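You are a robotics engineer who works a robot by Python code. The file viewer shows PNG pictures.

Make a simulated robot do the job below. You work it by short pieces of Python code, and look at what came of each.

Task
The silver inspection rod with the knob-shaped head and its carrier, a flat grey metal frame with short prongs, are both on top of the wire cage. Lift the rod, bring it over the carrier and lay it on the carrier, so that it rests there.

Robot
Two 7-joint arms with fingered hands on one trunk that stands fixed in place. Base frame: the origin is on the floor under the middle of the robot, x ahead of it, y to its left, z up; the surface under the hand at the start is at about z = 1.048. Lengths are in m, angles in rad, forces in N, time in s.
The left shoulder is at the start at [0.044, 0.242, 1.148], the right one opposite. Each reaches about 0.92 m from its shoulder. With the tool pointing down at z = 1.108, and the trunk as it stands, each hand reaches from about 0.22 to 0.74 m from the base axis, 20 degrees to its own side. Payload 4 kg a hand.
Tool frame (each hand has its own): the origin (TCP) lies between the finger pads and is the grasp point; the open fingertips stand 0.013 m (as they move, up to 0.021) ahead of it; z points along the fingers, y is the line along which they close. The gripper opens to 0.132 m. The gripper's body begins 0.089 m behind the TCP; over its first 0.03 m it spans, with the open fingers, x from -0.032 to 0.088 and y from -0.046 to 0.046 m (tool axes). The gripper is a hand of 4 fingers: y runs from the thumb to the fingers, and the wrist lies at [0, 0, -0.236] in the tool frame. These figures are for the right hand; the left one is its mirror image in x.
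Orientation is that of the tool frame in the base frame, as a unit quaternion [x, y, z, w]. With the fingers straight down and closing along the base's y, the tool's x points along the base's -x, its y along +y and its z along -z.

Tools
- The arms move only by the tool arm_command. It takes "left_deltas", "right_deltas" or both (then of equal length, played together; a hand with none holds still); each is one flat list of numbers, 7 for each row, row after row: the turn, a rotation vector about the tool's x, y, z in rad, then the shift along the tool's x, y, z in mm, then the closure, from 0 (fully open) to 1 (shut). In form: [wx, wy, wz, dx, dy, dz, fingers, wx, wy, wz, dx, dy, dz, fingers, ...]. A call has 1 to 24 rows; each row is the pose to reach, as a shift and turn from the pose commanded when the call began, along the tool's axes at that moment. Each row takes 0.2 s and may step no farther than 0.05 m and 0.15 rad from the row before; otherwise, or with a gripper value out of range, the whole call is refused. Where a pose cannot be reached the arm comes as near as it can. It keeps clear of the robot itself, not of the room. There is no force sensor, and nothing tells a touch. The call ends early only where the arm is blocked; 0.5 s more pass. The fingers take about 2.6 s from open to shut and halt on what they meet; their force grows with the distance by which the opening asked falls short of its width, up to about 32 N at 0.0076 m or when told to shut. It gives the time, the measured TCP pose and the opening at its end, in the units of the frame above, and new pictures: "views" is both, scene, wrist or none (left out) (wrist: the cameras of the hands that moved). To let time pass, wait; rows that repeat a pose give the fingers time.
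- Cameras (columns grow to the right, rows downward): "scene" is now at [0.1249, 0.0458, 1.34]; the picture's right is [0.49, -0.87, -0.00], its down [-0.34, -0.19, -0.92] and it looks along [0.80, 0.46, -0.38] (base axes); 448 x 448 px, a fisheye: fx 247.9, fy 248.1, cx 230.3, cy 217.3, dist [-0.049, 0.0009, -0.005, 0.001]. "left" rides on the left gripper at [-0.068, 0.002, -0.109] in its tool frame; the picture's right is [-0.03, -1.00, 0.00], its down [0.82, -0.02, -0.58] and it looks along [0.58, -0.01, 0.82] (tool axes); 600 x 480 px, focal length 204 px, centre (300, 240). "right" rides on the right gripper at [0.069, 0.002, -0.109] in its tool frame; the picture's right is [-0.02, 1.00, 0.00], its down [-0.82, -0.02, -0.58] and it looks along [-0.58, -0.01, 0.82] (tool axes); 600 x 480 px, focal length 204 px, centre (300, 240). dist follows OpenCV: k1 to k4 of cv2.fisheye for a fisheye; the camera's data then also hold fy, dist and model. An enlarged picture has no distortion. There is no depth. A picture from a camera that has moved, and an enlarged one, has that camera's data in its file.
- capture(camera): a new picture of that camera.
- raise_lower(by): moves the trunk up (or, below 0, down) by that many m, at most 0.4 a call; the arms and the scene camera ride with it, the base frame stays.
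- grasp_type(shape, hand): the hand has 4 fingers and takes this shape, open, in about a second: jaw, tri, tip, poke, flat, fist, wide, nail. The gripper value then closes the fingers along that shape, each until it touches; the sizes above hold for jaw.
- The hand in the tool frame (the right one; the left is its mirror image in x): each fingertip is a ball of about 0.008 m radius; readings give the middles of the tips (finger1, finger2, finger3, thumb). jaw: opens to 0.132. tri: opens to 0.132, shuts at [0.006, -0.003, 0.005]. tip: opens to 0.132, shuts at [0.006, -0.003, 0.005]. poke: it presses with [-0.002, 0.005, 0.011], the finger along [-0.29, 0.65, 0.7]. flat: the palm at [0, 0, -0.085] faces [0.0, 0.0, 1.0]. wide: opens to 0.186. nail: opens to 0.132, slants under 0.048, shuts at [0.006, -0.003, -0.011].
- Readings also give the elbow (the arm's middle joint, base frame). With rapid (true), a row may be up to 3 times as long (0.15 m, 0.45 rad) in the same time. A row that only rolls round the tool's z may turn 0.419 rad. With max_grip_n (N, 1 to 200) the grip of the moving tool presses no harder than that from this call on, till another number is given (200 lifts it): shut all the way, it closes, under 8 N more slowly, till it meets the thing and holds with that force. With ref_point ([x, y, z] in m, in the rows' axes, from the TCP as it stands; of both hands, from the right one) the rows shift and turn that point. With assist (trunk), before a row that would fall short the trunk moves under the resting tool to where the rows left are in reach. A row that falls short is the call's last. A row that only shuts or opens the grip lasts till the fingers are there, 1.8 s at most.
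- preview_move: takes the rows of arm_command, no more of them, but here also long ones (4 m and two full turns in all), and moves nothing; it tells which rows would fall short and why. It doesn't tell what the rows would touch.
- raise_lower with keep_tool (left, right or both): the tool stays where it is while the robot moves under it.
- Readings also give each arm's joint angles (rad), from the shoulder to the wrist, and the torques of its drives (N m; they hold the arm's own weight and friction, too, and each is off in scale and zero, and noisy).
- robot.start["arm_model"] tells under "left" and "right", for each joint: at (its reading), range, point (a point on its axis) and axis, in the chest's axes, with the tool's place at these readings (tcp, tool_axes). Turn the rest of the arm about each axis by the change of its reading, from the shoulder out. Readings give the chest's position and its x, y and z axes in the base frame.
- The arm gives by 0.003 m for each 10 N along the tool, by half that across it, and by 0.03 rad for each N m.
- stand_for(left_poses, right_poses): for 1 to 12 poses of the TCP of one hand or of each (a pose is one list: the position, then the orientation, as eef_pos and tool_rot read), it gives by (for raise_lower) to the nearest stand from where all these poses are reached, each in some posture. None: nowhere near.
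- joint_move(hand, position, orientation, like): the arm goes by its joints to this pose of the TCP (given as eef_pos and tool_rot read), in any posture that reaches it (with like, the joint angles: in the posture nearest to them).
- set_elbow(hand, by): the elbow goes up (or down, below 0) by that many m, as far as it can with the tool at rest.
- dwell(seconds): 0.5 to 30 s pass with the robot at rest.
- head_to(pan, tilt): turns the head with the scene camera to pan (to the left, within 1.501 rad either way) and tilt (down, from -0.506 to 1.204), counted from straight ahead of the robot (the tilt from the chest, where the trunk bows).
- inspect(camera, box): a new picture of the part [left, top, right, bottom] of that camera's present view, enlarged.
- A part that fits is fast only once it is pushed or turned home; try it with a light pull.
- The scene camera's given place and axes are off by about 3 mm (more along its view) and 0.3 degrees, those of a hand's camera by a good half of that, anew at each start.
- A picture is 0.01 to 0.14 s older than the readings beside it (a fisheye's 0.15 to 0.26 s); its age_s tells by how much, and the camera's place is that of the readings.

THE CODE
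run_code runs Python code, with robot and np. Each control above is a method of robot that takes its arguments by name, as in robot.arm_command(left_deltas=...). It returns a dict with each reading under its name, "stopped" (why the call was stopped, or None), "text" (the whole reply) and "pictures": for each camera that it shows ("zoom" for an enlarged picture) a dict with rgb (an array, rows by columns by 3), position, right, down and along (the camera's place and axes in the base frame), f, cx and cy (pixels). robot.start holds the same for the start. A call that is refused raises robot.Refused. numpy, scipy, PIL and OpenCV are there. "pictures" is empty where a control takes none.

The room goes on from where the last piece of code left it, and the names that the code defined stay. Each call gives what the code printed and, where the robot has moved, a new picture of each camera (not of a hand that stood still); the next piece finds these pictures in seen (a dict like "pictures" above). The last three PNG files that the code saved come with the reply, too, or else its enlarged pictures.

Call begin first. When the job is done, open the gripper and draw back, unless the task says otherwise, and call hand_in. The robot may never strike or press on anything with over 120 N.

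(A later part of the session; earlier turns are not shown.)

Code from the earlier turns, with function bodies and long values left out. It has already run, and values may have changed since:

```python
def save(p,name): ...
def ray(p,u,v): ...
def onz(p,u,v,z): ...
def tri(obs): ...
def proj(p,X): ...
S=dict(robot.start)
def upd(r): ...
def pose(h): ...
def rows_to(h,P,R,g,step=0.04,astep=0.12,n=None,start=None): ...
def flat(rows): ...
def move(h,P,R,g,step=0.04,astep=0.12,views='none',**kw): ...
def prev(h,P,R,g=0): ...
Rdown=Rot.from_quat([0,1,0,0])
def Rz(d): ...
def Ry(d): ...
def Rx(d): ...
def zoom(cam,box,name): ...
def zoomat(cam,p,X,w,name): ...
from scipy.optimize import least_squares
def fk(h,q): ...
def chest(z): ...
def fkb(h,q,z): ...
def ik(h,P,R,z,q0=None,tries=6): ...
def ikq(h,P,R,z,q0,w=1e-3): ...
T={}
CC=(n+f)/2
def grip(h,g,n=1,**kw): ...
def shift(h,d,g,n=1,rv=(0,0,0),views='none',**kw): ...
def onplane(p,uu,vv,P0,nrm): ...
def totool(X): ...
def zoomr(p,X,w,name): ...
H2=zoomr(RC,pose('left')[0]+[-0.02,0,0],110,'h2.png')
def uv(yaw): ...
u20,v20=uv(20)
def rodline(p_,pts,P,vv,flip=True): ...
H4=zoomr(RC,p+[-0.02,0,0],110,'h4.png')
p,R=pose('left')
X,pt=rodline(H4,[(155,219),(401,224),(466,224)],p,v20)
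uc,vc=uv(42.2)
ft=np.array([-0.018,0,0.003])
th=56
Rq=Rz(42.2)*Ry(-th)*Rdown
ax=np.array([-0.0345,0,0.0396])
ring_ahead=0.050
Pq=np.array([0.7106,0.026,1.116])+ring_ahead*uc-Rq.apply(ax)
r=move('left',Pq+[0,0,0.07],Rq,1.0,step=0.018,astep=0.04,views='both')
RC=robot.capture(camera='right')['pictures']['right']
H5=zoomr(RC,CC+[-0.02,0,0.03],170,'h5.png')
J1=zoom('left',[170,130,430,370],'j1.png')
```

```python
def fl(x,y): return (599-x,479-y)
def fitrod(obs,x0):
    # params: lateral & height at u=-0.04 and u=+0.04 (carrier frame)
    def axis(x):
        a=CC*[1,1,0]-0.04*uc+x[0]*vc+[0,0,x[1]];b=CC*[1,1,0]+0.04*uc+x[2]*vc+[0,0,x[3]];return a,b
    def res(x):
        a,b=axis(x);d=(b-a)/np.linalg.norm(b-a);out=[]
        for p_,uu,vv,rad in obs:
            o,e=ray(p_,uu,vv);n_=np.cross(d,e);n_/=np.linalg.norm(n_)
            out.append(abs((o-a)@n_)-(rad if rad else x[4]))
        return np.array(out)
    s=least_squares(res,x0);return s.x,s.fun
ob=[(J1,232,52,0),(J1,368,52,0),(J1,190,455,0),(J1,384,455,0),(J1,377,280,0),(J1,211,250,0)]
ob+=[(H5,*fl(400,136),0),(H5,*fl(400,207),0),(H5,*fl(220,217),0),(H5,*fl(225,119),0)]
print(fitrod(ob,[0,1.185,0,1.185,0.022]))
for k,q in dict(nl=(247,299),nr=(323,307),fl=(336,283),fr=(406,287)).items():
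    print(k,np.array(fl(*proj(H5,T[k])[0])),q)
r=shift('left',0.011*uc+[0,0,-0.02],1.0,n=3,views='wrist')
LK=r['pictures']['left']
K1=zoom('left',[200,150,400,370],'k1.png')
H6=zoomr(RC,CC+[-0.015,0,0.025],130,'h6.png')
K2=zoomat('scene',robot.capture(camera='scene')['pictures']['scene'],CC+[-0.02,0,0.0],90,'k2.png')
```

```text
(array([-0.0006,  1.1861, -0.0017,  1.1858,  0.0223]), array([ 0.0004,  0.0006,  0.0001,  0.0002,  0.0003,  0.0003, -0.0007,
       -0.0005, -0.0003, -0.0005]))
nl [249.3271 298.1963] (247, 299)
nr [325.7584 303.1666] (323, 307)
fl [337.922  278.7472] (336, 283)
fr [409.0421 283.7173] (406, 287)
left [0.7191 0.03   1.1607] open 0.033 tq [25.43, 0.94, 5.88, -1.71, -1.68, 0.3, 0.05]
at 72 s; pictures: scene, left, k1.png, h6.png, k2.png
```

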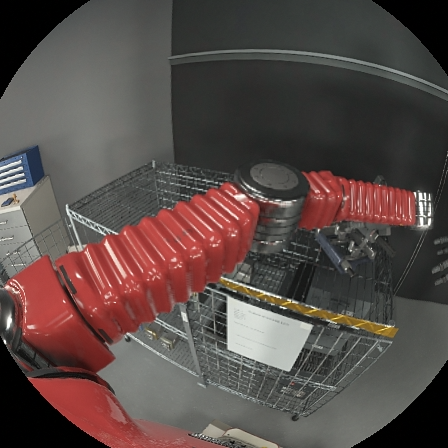

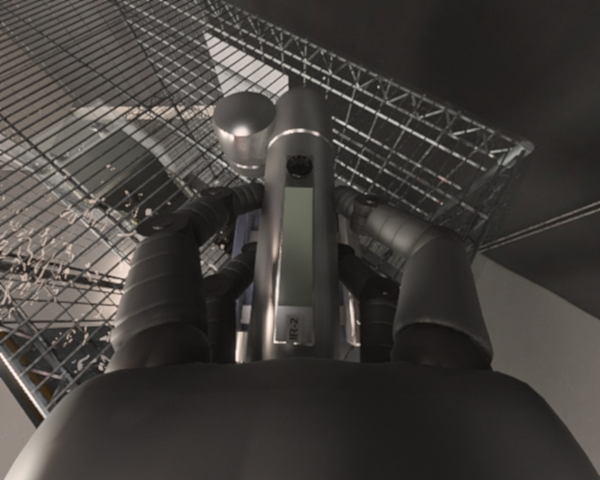

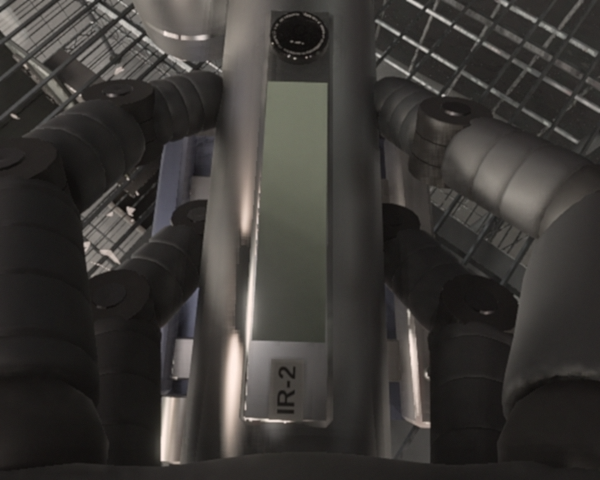

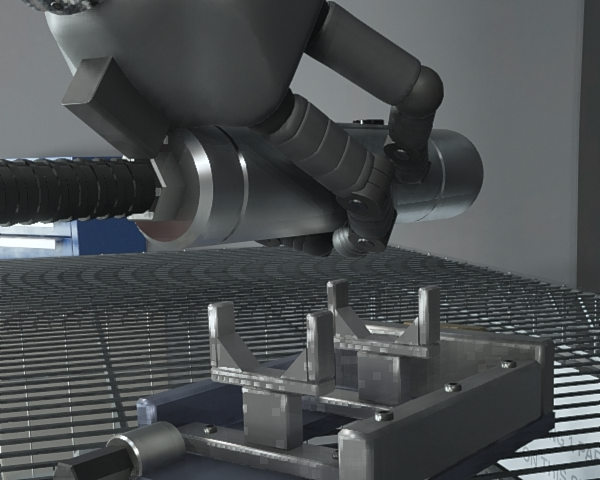

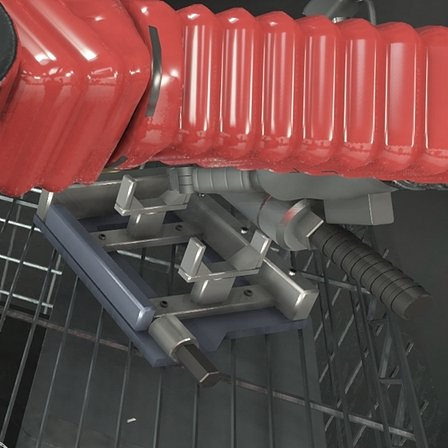

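```python
ob=[(K1,226,30,0),(K1,374,30,0),(K1,193,440,0),(K1,390,440,0),(K1,384,260,0),(K1,203,260,0)]
ob+=[(H6,*fl(440,129),0),(H6,*fl(440,219),0),(H6,*fl(220,245),0),(H6,*fl(215,126),0)]
x,e=fitrod(ob,[0,1.167,0,1.167,0.022]);print(x,e)
C0=CC*[1,1,0]
At=totool(C0-0.04*uc+x[0]*vc+[0,0,x[1]]);Bt=totool(C0+0.04*uc+x[2]*vc+[0,0,x[3]])
def rodstate():
    p,R=pose('left');o=[]
    for t in (At,Bt):
        X=p+R.apply(t);o.append([(X-C0)@uc,(X-C0)@vc,X[2]])
    tips=[[(p+R.apply(t)-C0)@uc,(p+R.apply(t)-C0)@vc,(p+R.apply(t))[2]] for t in S['left_fingertips']]
    return np.array(o),np.array(tips)
def servo(z,n=3,u0=0.0,gain=1.0,views='none',g=1.0):
    o,_=rodstate();m=o.mean(0);d=o[1]-o[0]
    yaw=-np.arctan2(d[1],d[0]);pit=np.arctan2(d[2],d[0])
    rv=gain*(np.array([0,0,yaw])+vc*pit)
    sh=gain*((u0-m[0])*uc-m[1]*vc)+np.array([0,0,z-m[2]])
    r=shift('left',sh,g,n=n,rv=rv,views=views);print(rodstate()[0]);return r
print(*rodstate(),sep='\n')
r=servo(1.147,n=4)
print(*rodstate(),sep='\n')
H7=zoomr(RC,CC+[-0.015,0,0.015],110,'h7.png')
K3=zoomat('scene',robot.capture(camera='scene')['pictures']['scene'],CC+[-0.02,0,0.0],75,'k3.png')
K4=zoom('left',[200,150,400,370],'k4.png')
```

```text
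[-0.0013  1.1673 -0.0016  1.1675  0.022 ] [ 0.0005  0.0006 -0.0007 -0.0003  0.0003  0.0008 -0.      0.0002 -0.0006
 -0.0007]
[[-0.04   -0.0013  1.1673]
 [ 0.04   -0.0016  1.1675]]
[[ 0.0215  0.0232  1.1742]
 [ 0.0012  0.0069  1.1441]
 [ 0.0005 -0.0107  1.1438]
 [ 0.0218 -0.0275  1.1731]]
left [0.7179 0.0315 1.1406] open 0.033 tq [24.87, 0.6, 5.34, -1.26, -1.71, 0.34, 0.01]
[[-0.0399  0.0001  1.1472]
 [ 0.0401  0.0006  1.1475]]
[[-0.0399  0.0001  1.1472]
 [ 0.0401  0.0006  1.1475]]
[[ 0.0213  0.0252  1.1541]
 [ 0.0012  0.0088  1.124 ]
 [ 0.0007 -0.0088  1.1237]
 [ 0.0222 -0.0255  1.153 ]]
at 73 s; pictures: scene, left, h7.png, k3.png, k4.png
```

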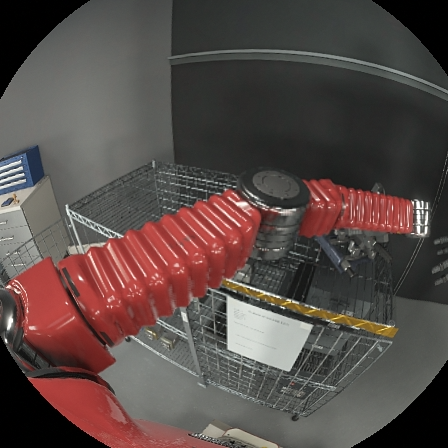

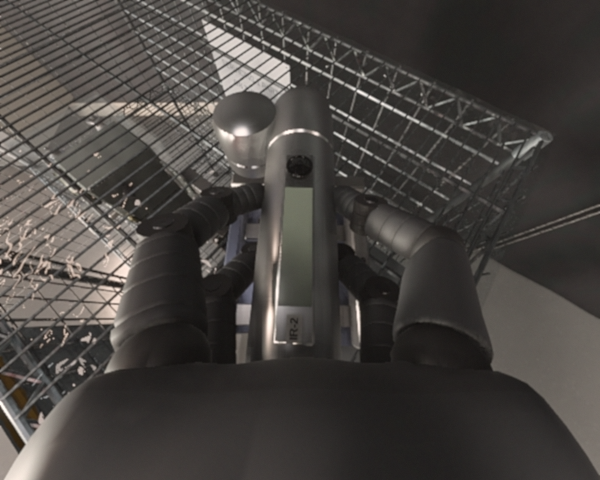

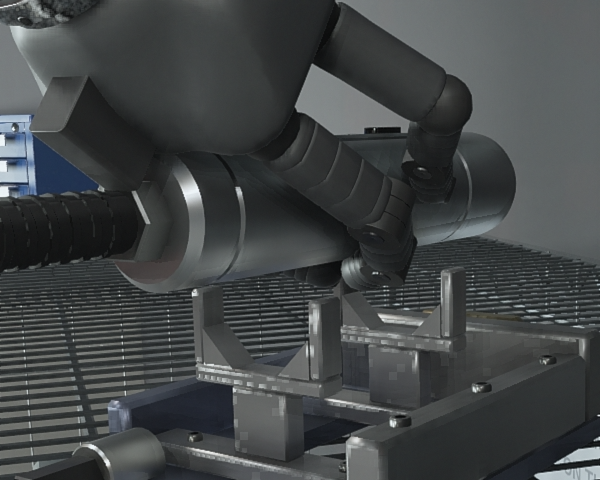

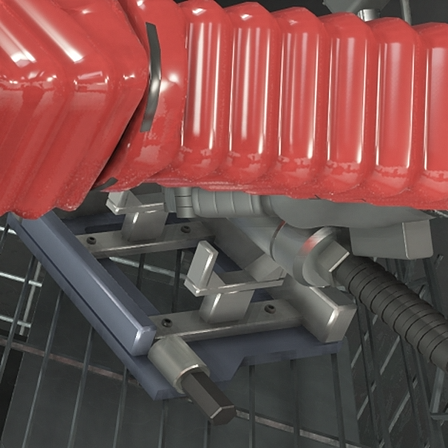

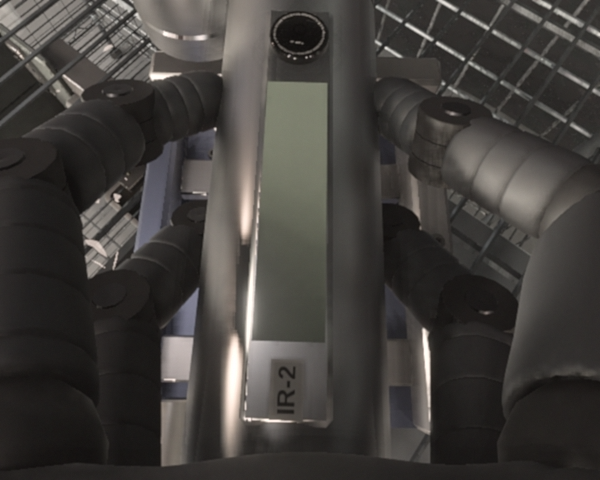

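```python
r=servo(1.131,n=4,gain=0.6)
H8=zoomr(RC,CC+[-0.015,0,0.005],110,'h8.png')
K5=zoomat('scene',robot.capture(camera='scene')['pictures']['scene'],CC+[-0.02,0,0.0],75,'k5.png')
K6=zoom('left',[200,150,400,370],'k6.png')
```

```text
left [0.7172 0.0314 1.1229] open 0.0328 tq [24.38, 0.8, 5.0, -1.39, -1.67, 0.44, 0.17]
[[-0.0405  0.0011  1.1295]
 [ 0.0395  0.0006  1.1298]]
at 74 s; pictures: scene, left, h8.png, k5.png, k6.png
```

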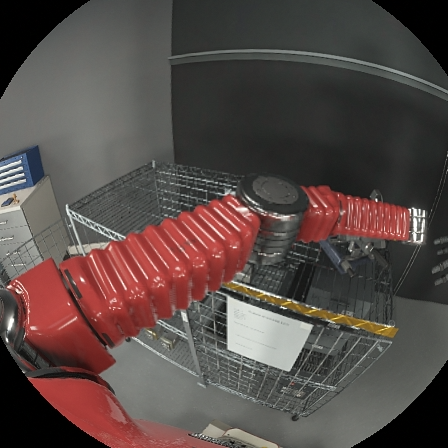

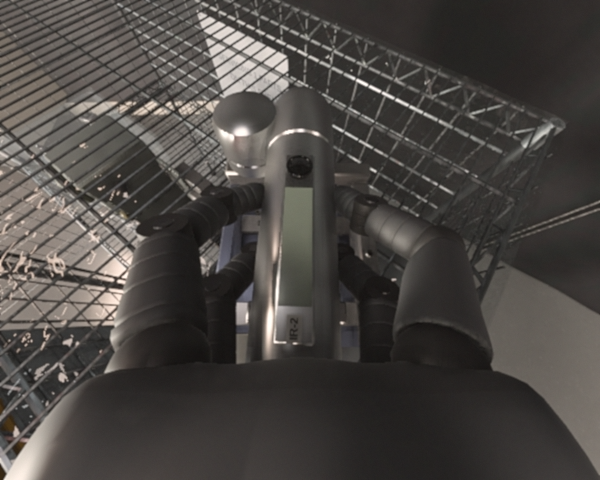

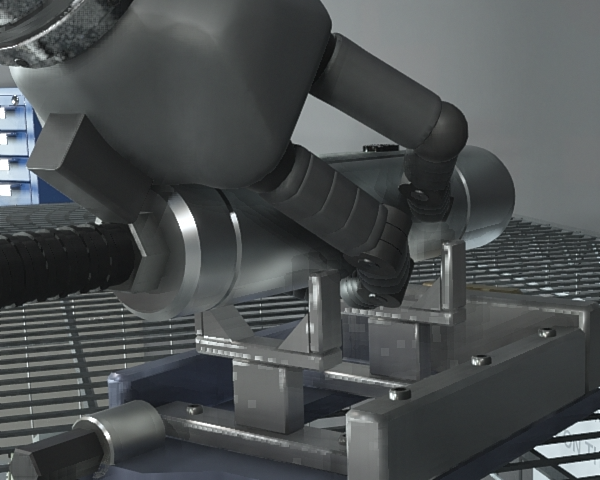

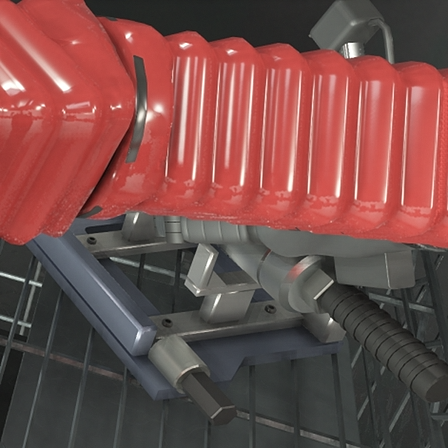

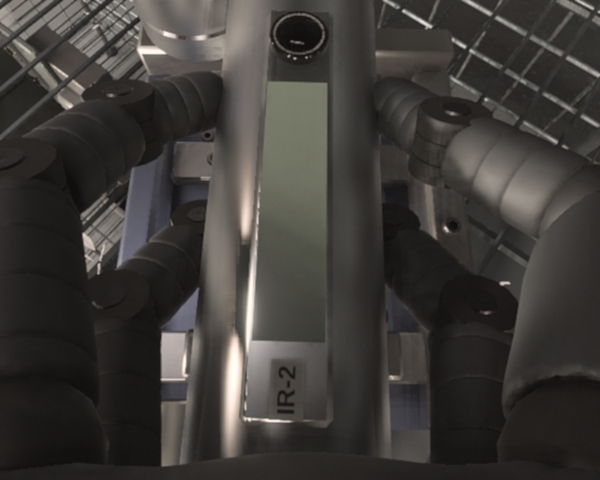

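```python
r=servo(1.123,n=3,gain=0.5)
r=servo(1.119,n=2,gain=0.3)
H9=zoomr(RC,CC+[-0.015,0,0.005],110,'h9.png')
K7=zoom('left',[200,150,400,370],'k7.png')
print(S['left_fingertips'])
```

```text
left [0.7177 0.0317 1.1151] open 0.0328 tq [25.48, -0.2, 5.24, -1.55, -1.67, 0.4, 0.13]
[[-0.0399  0.0009  1.1217]
 [ 0.0401  0.0006  1.1219]]
left [0.7177 0.0318 1.1125] open 0.0328 tq [24.81, -0.62, 4.93, -1.35, -1.71, 0.37, 0.1]
[[-0.0398  0.0005  1.1191]
 [ 0.0402  0.001   1.1193]]
[[-0.0181, 0.026, 0.0028], [0.0181, 0.0096, 0.0029], [0.0187, -0.008, 0.0025], [-0.0176, -0.0247, 0.0037]]
at 76 s; pictures: scene, left, h9.png, k7.png
```

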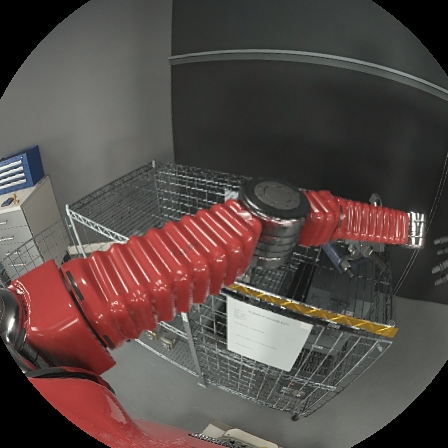

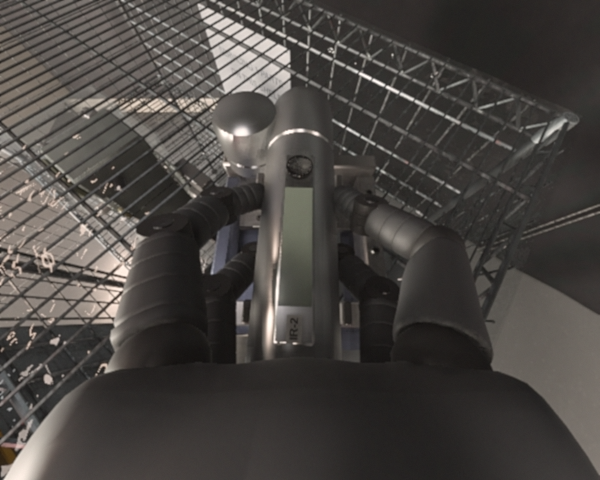

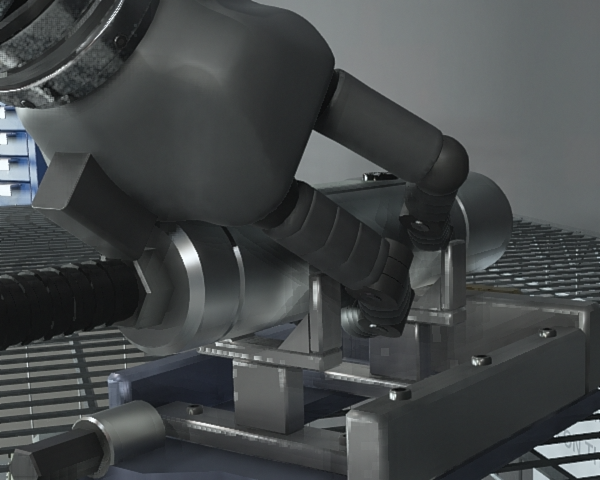

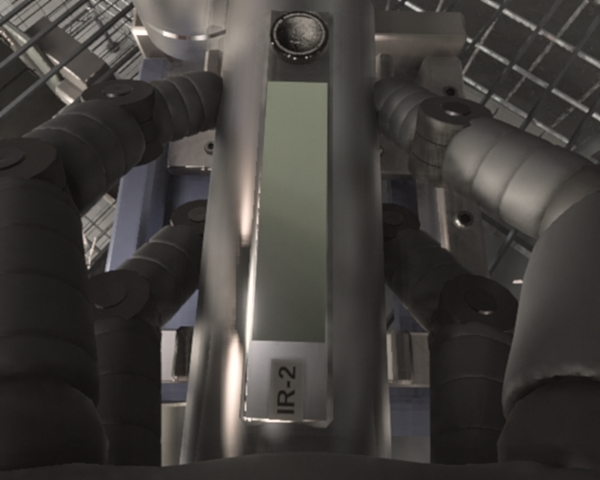

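```python
for i in range(4):
    r=shift('left',[0,0,-0.0015],1.0,n=1)
    print(rodstate()[0][:,1:].ravel())
    tq=S['left_joint torques']
    if tq[4]>-1.25 or tq[0]<22.3: break
H10=zoomr(RC,CC+[-0.015,0,0.005],110,'h10.png')
K8=zoom('left',[200,80,400,370],'k8.png')
print(S['left_fingertips'])
```

```text
left [0.7168 0.0315 1.1107] open 0.0328 tq [24.86, 0.74, 4.72, -1.65, -1.7, 0.45, 0.07]
[0.0009 1.1173 0.0013 1.1175]
left [0.7178 0.0312 1.1121] open 0.0328 tq [24.56, -0.06, 4.82, -2.0, -1.62, 0.52, 0.07]
[0.     1.1187 0.0004 1.1189]
left [0.7174 0.032  1.1096] open 0.0328 tq [24.77, 0.89, 4.49, -1.22, -1.73, 0.36, 0.12]
[0.0009 1.1162 0.0013 1.1164]
left [0.7181 0.032  1.1083] open 0.0328 tq [24.74, -0.1, 4.84, -1.78, -1.66, 0.43, 0.04]
[0.0004 1.1149 0.0008 1.1151]
[[-0.0181, 0.026, 0.0028], [0.0181, 0.0096, 0.0029], [0.0187, -0.008, 0.0025], [-0.0176, -0.0247, 0.0037]]
at 79 s; pictures: scene, left, h10.png, k8.png
```

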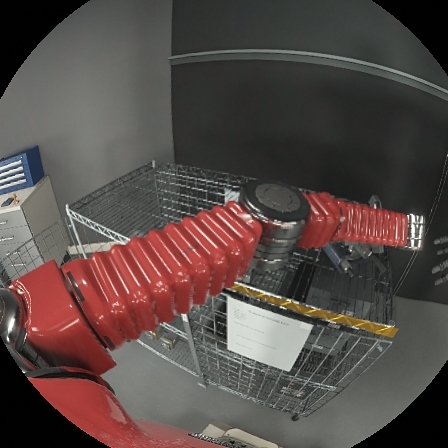

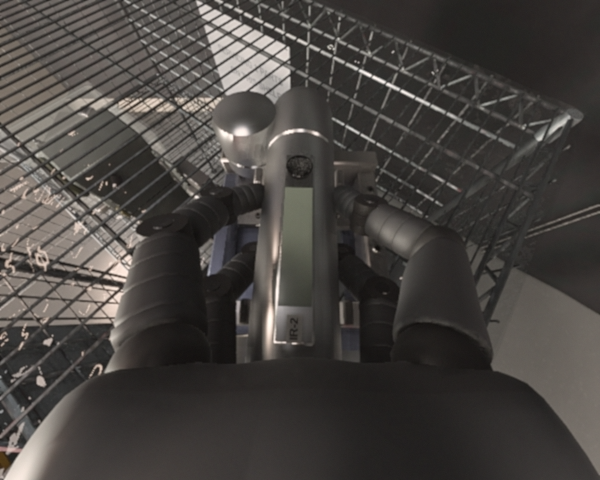

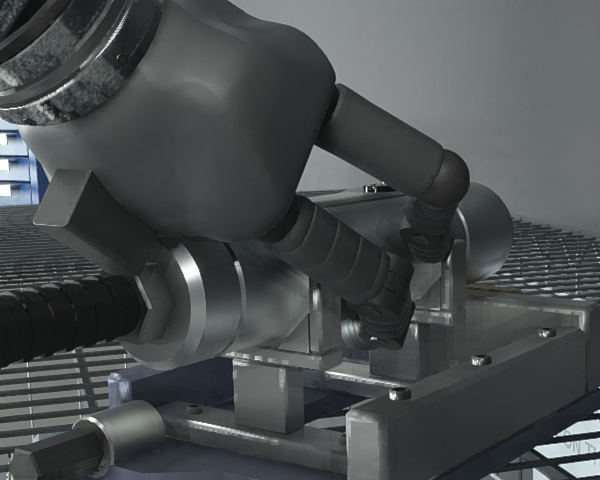

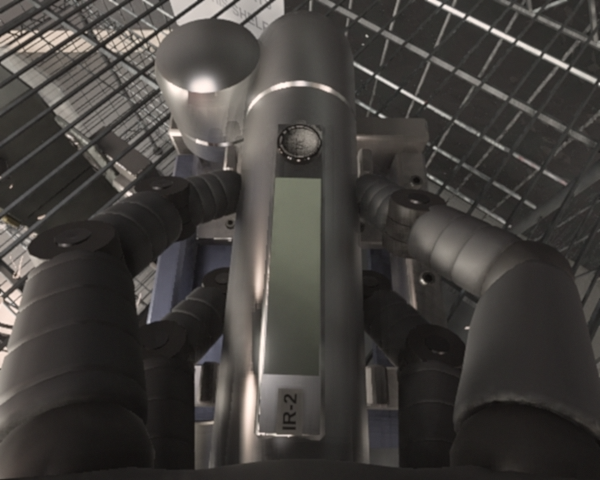

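```python
for i in range(4):
    r=shift('left',[0,0,-0.001],1.0,n=1)
    print(rodstate()[0][:,1:].ravel())
    tq=S['left_joint torques']
    if tq[4]>-1.3 or tq[0]<22.5: break
H11=zoomr(RC,CC+[-0.015,0,0.005],110,'h11.png')
K9=zoom('left',[200,80,400,370],'k9.png')
print(S['left_fingertips'])
```

```text
left [0.7186 0.0315 1.1079] open 0.0328 tq [24.68, 0.1, 4.41, -1.24, -1.57, 0.25, 0.11]
[-0.0003  1.1145  0.0001  1.1147]
left [0.7182 0.0306 1.1075] open 0.0326 tq [22.0, -0.35, 4.57, -1.56, -0.8, 0.3, 0.05]
[-0.0006  1.1141 -0.0003  1.1143]
[[-0.0181, 0.026, 0.0028], [0.0181, 0.0096, 0.0029], [0.0182, -0.0074, 0.0035], [-0.0179, -0.0244, 0.0035]]
at 81 s; pictures: scene, h11.png, k9.png
```

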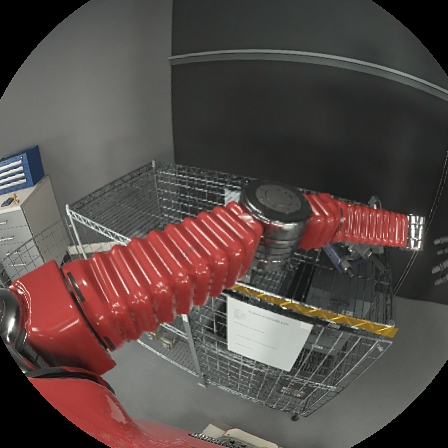

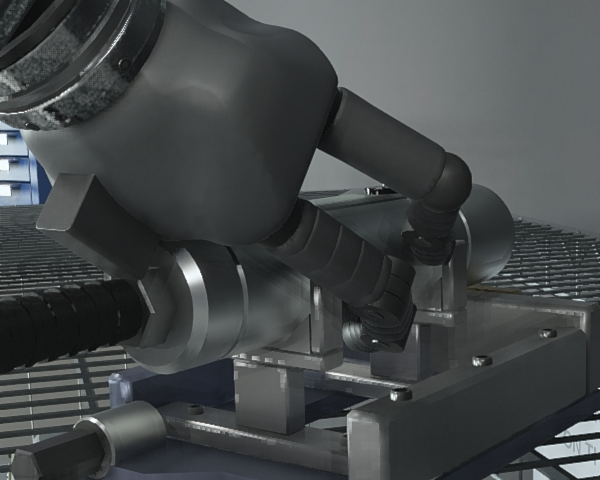

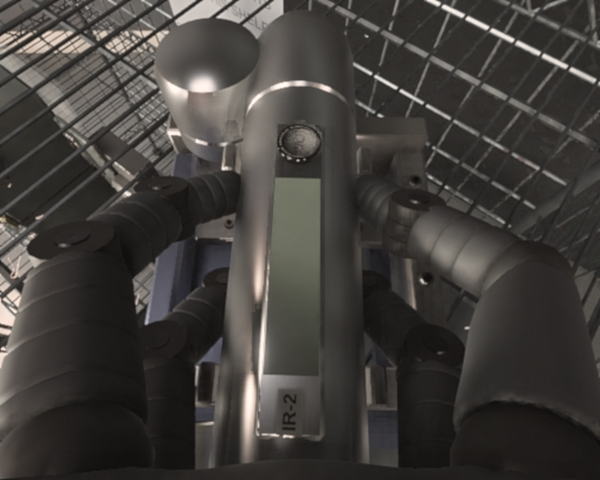

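```python
rows=[[0,0,0,0,0,0,g] for g in (0.78,0.70,0.62,0.62)]
r=upd(robot.arm_command(left_deltas=flat(rows),views='wrist'))
print(S['left_opening'],S['left_joint torques'],pose('left')[0]);print(rodstate()[1])
H12=zoomr(RC,CC+[-0.015,0,0.005],110,'h12.png')
K10=zoom('left',[200,80,400,370],'k10.png')
```

```text
0.0509 [20.96, 0.4, 4.28, -1.0, -0.81, 0.13, 0.07] [0.7166 0.0314 1.1068]
[[ 0.0225  0.0333  1.119 ]
 [ 0.0013  0.0324  1.0895]
 [ 0.0026 -0.0326  1.0891]
 [ 0.0226 -0.0336  1.1187]]
at 83 s; pictures: scene, left, h12.png, k10.png
```

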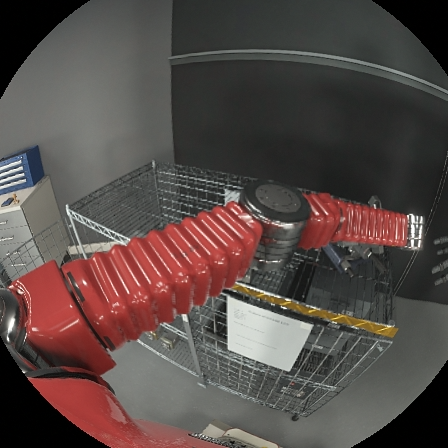

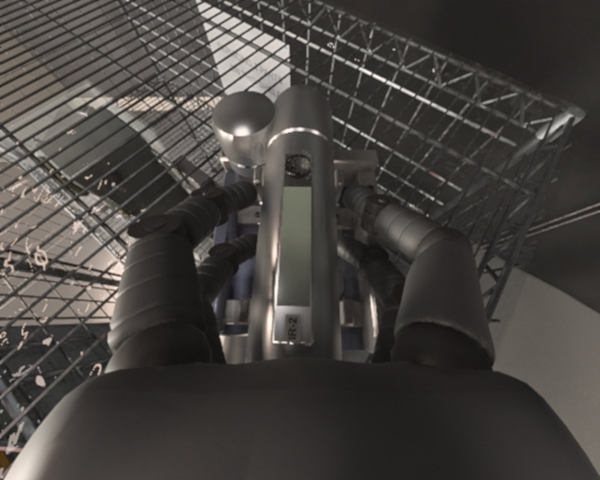

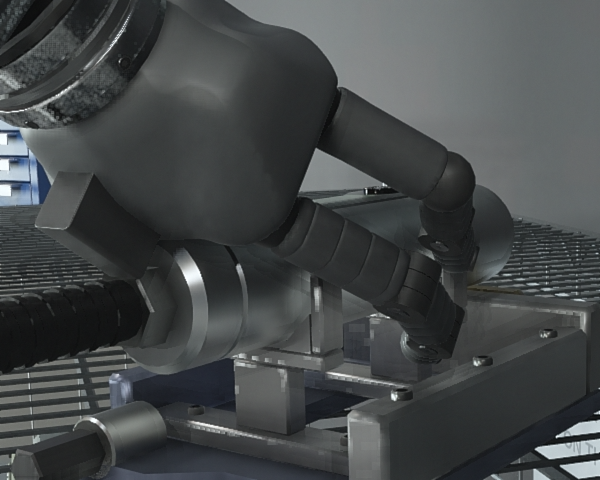

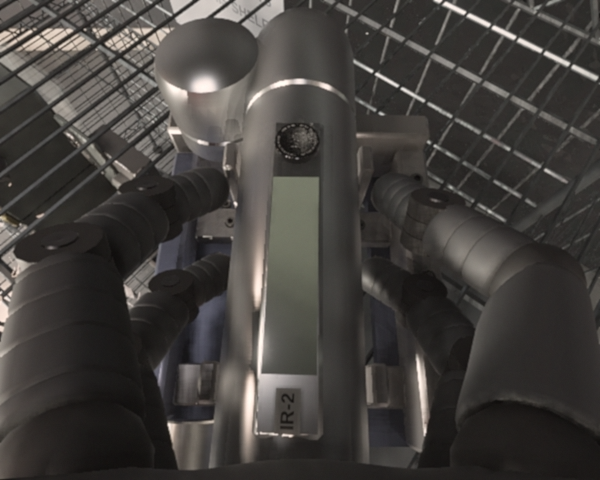

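```python
r=shift('left',[0,0,0.009],0.62,n=2)
r=grip('left',0.47,1,views='none')
r=shift('left',[0,0,0.02],0.47,n=3)
H13=zoomr(RC,CC+[-0.015,0,0.005],110,'h13.png')
r=shift('left',[0,0,0.06],0.40,n=5,views='wrist')
H14=zoomr(RC,CC+[-0.015,0,0.005],130,'h14.png')
```

```text
left [0.7175 0.0319 1.1157] open 0.0505 tq [22.1, -0.28, 4.48, -1.17, -0.87, 0.16, 0.13]
opening 0.0683 [[-0.0182, 0.0428, 0.0052], [0.0176, 0.042, 0.0055], [0.0173, -0.042, 0.0055], [-0.0173, -0.0435, 0.0053]]
left [0.7177 0.0322 1.134 ] open 0.0686 tq [22.12, 0.6, 4.84, -1.03, -0.84, 0.25, 0.09]
left [0.7164 0.0297 1.1947] open 0.0774 tq [21.88, 0.79, 4.79, -1.6, -0.97, 0.02, 0.06]
at 87 s; pictures: scene, left, h13.png, h14.png
```

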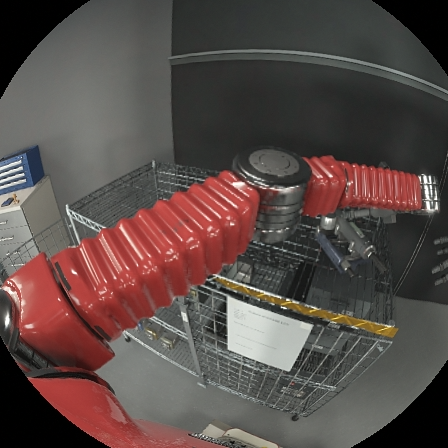

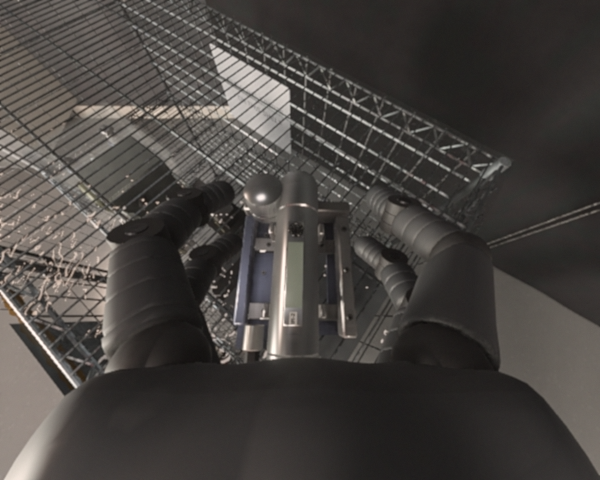

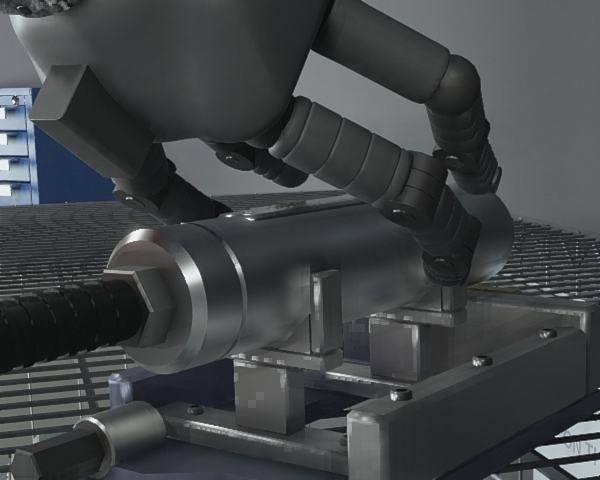

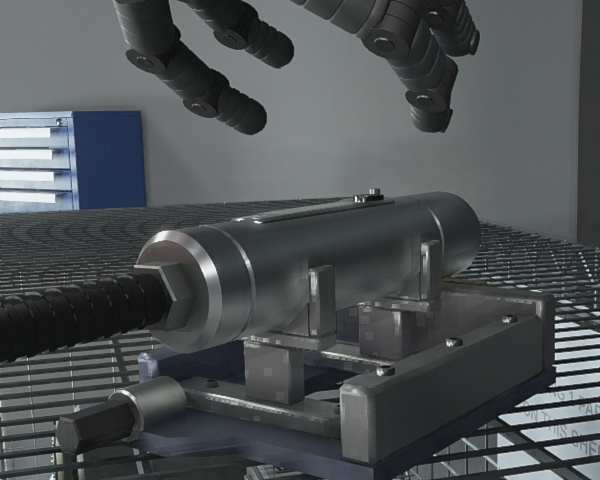

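```python
r=shift('left',[0,0,0.04],0.0,n=3)
r=move('left',[0.55,0.42,1.30],Rz(10)*Ry(-35)*Rdown,0.0)
r=upd(robot.dwell(seconds=6))
H15=zoomr(RC,CC+[-0.015,0,0.005],130,'h15.png')
r=move('right',[0.56,-0.36,1.26],Rz(50)*Ry(-35)*Rdown,0.0,views='both')
sc=r['pictures']['scene']
M1=zoomat('scene',sc,CC+[-0.03,-0.02,0.0],110,'m1.png')
print({k:proj(M1,T[k])[0] for k in ('nl','nr','fl','fr')})
```

```text
left [0.7169 0.0306 1.2331] open 0.1297 tq [21.41, 2.08, 4.42, -1.26, -0.91, 0.11, 0.13]
left at [0.5494 0.4187 1.3042] err mm [-0.6 -1.3  4.2] ang 0.0056 open 0.132 t 90.8
right at [ 0.5591 -0.3581  1.2631] err mm [-0.9  1.9  3.1] ang 0.0063 open 0.132 t 98.7
{'nl': array([161.5135, 215.1317]), 'nr': array([212.173 , 207.6539]), 'fl': array([111.2349, 165.9513]), 'fr': array([156.7463, 160.6476])}
at 99 s; pictures: scene, right, left, h15.png, m1.png
```

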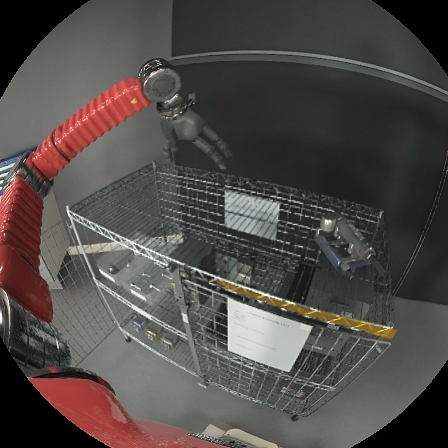

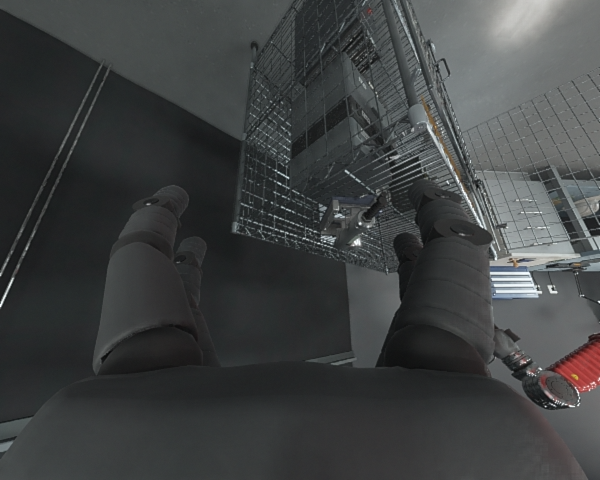

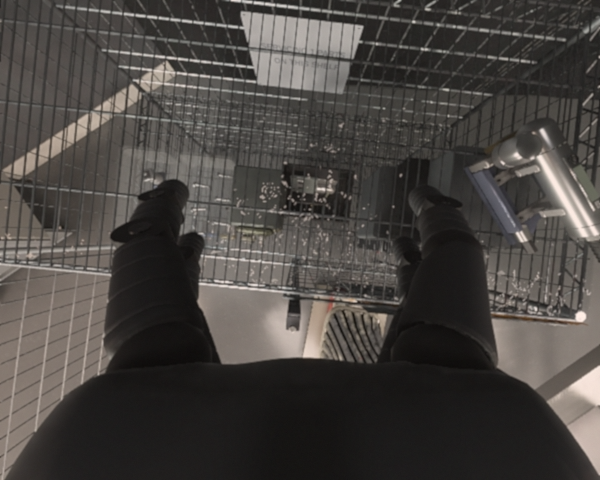

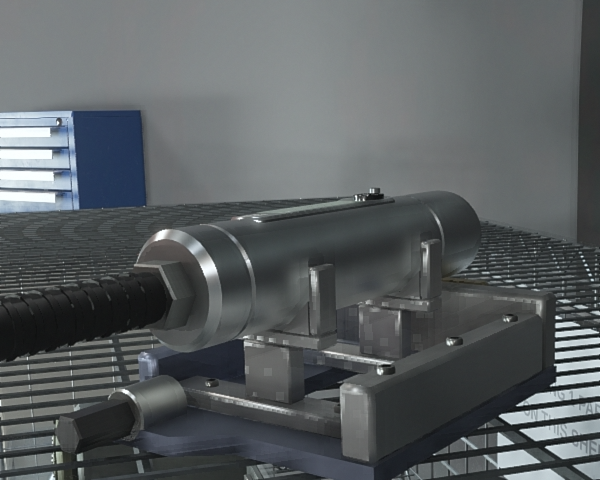

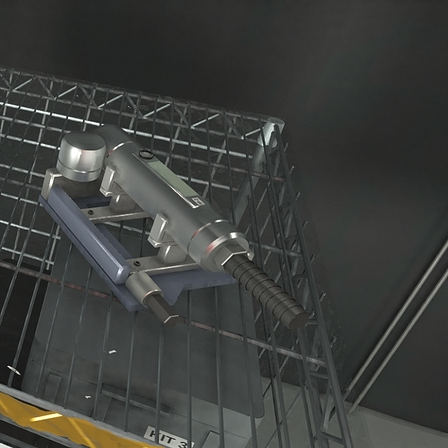

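Request:
hand_in()

```text
Handed in.
```

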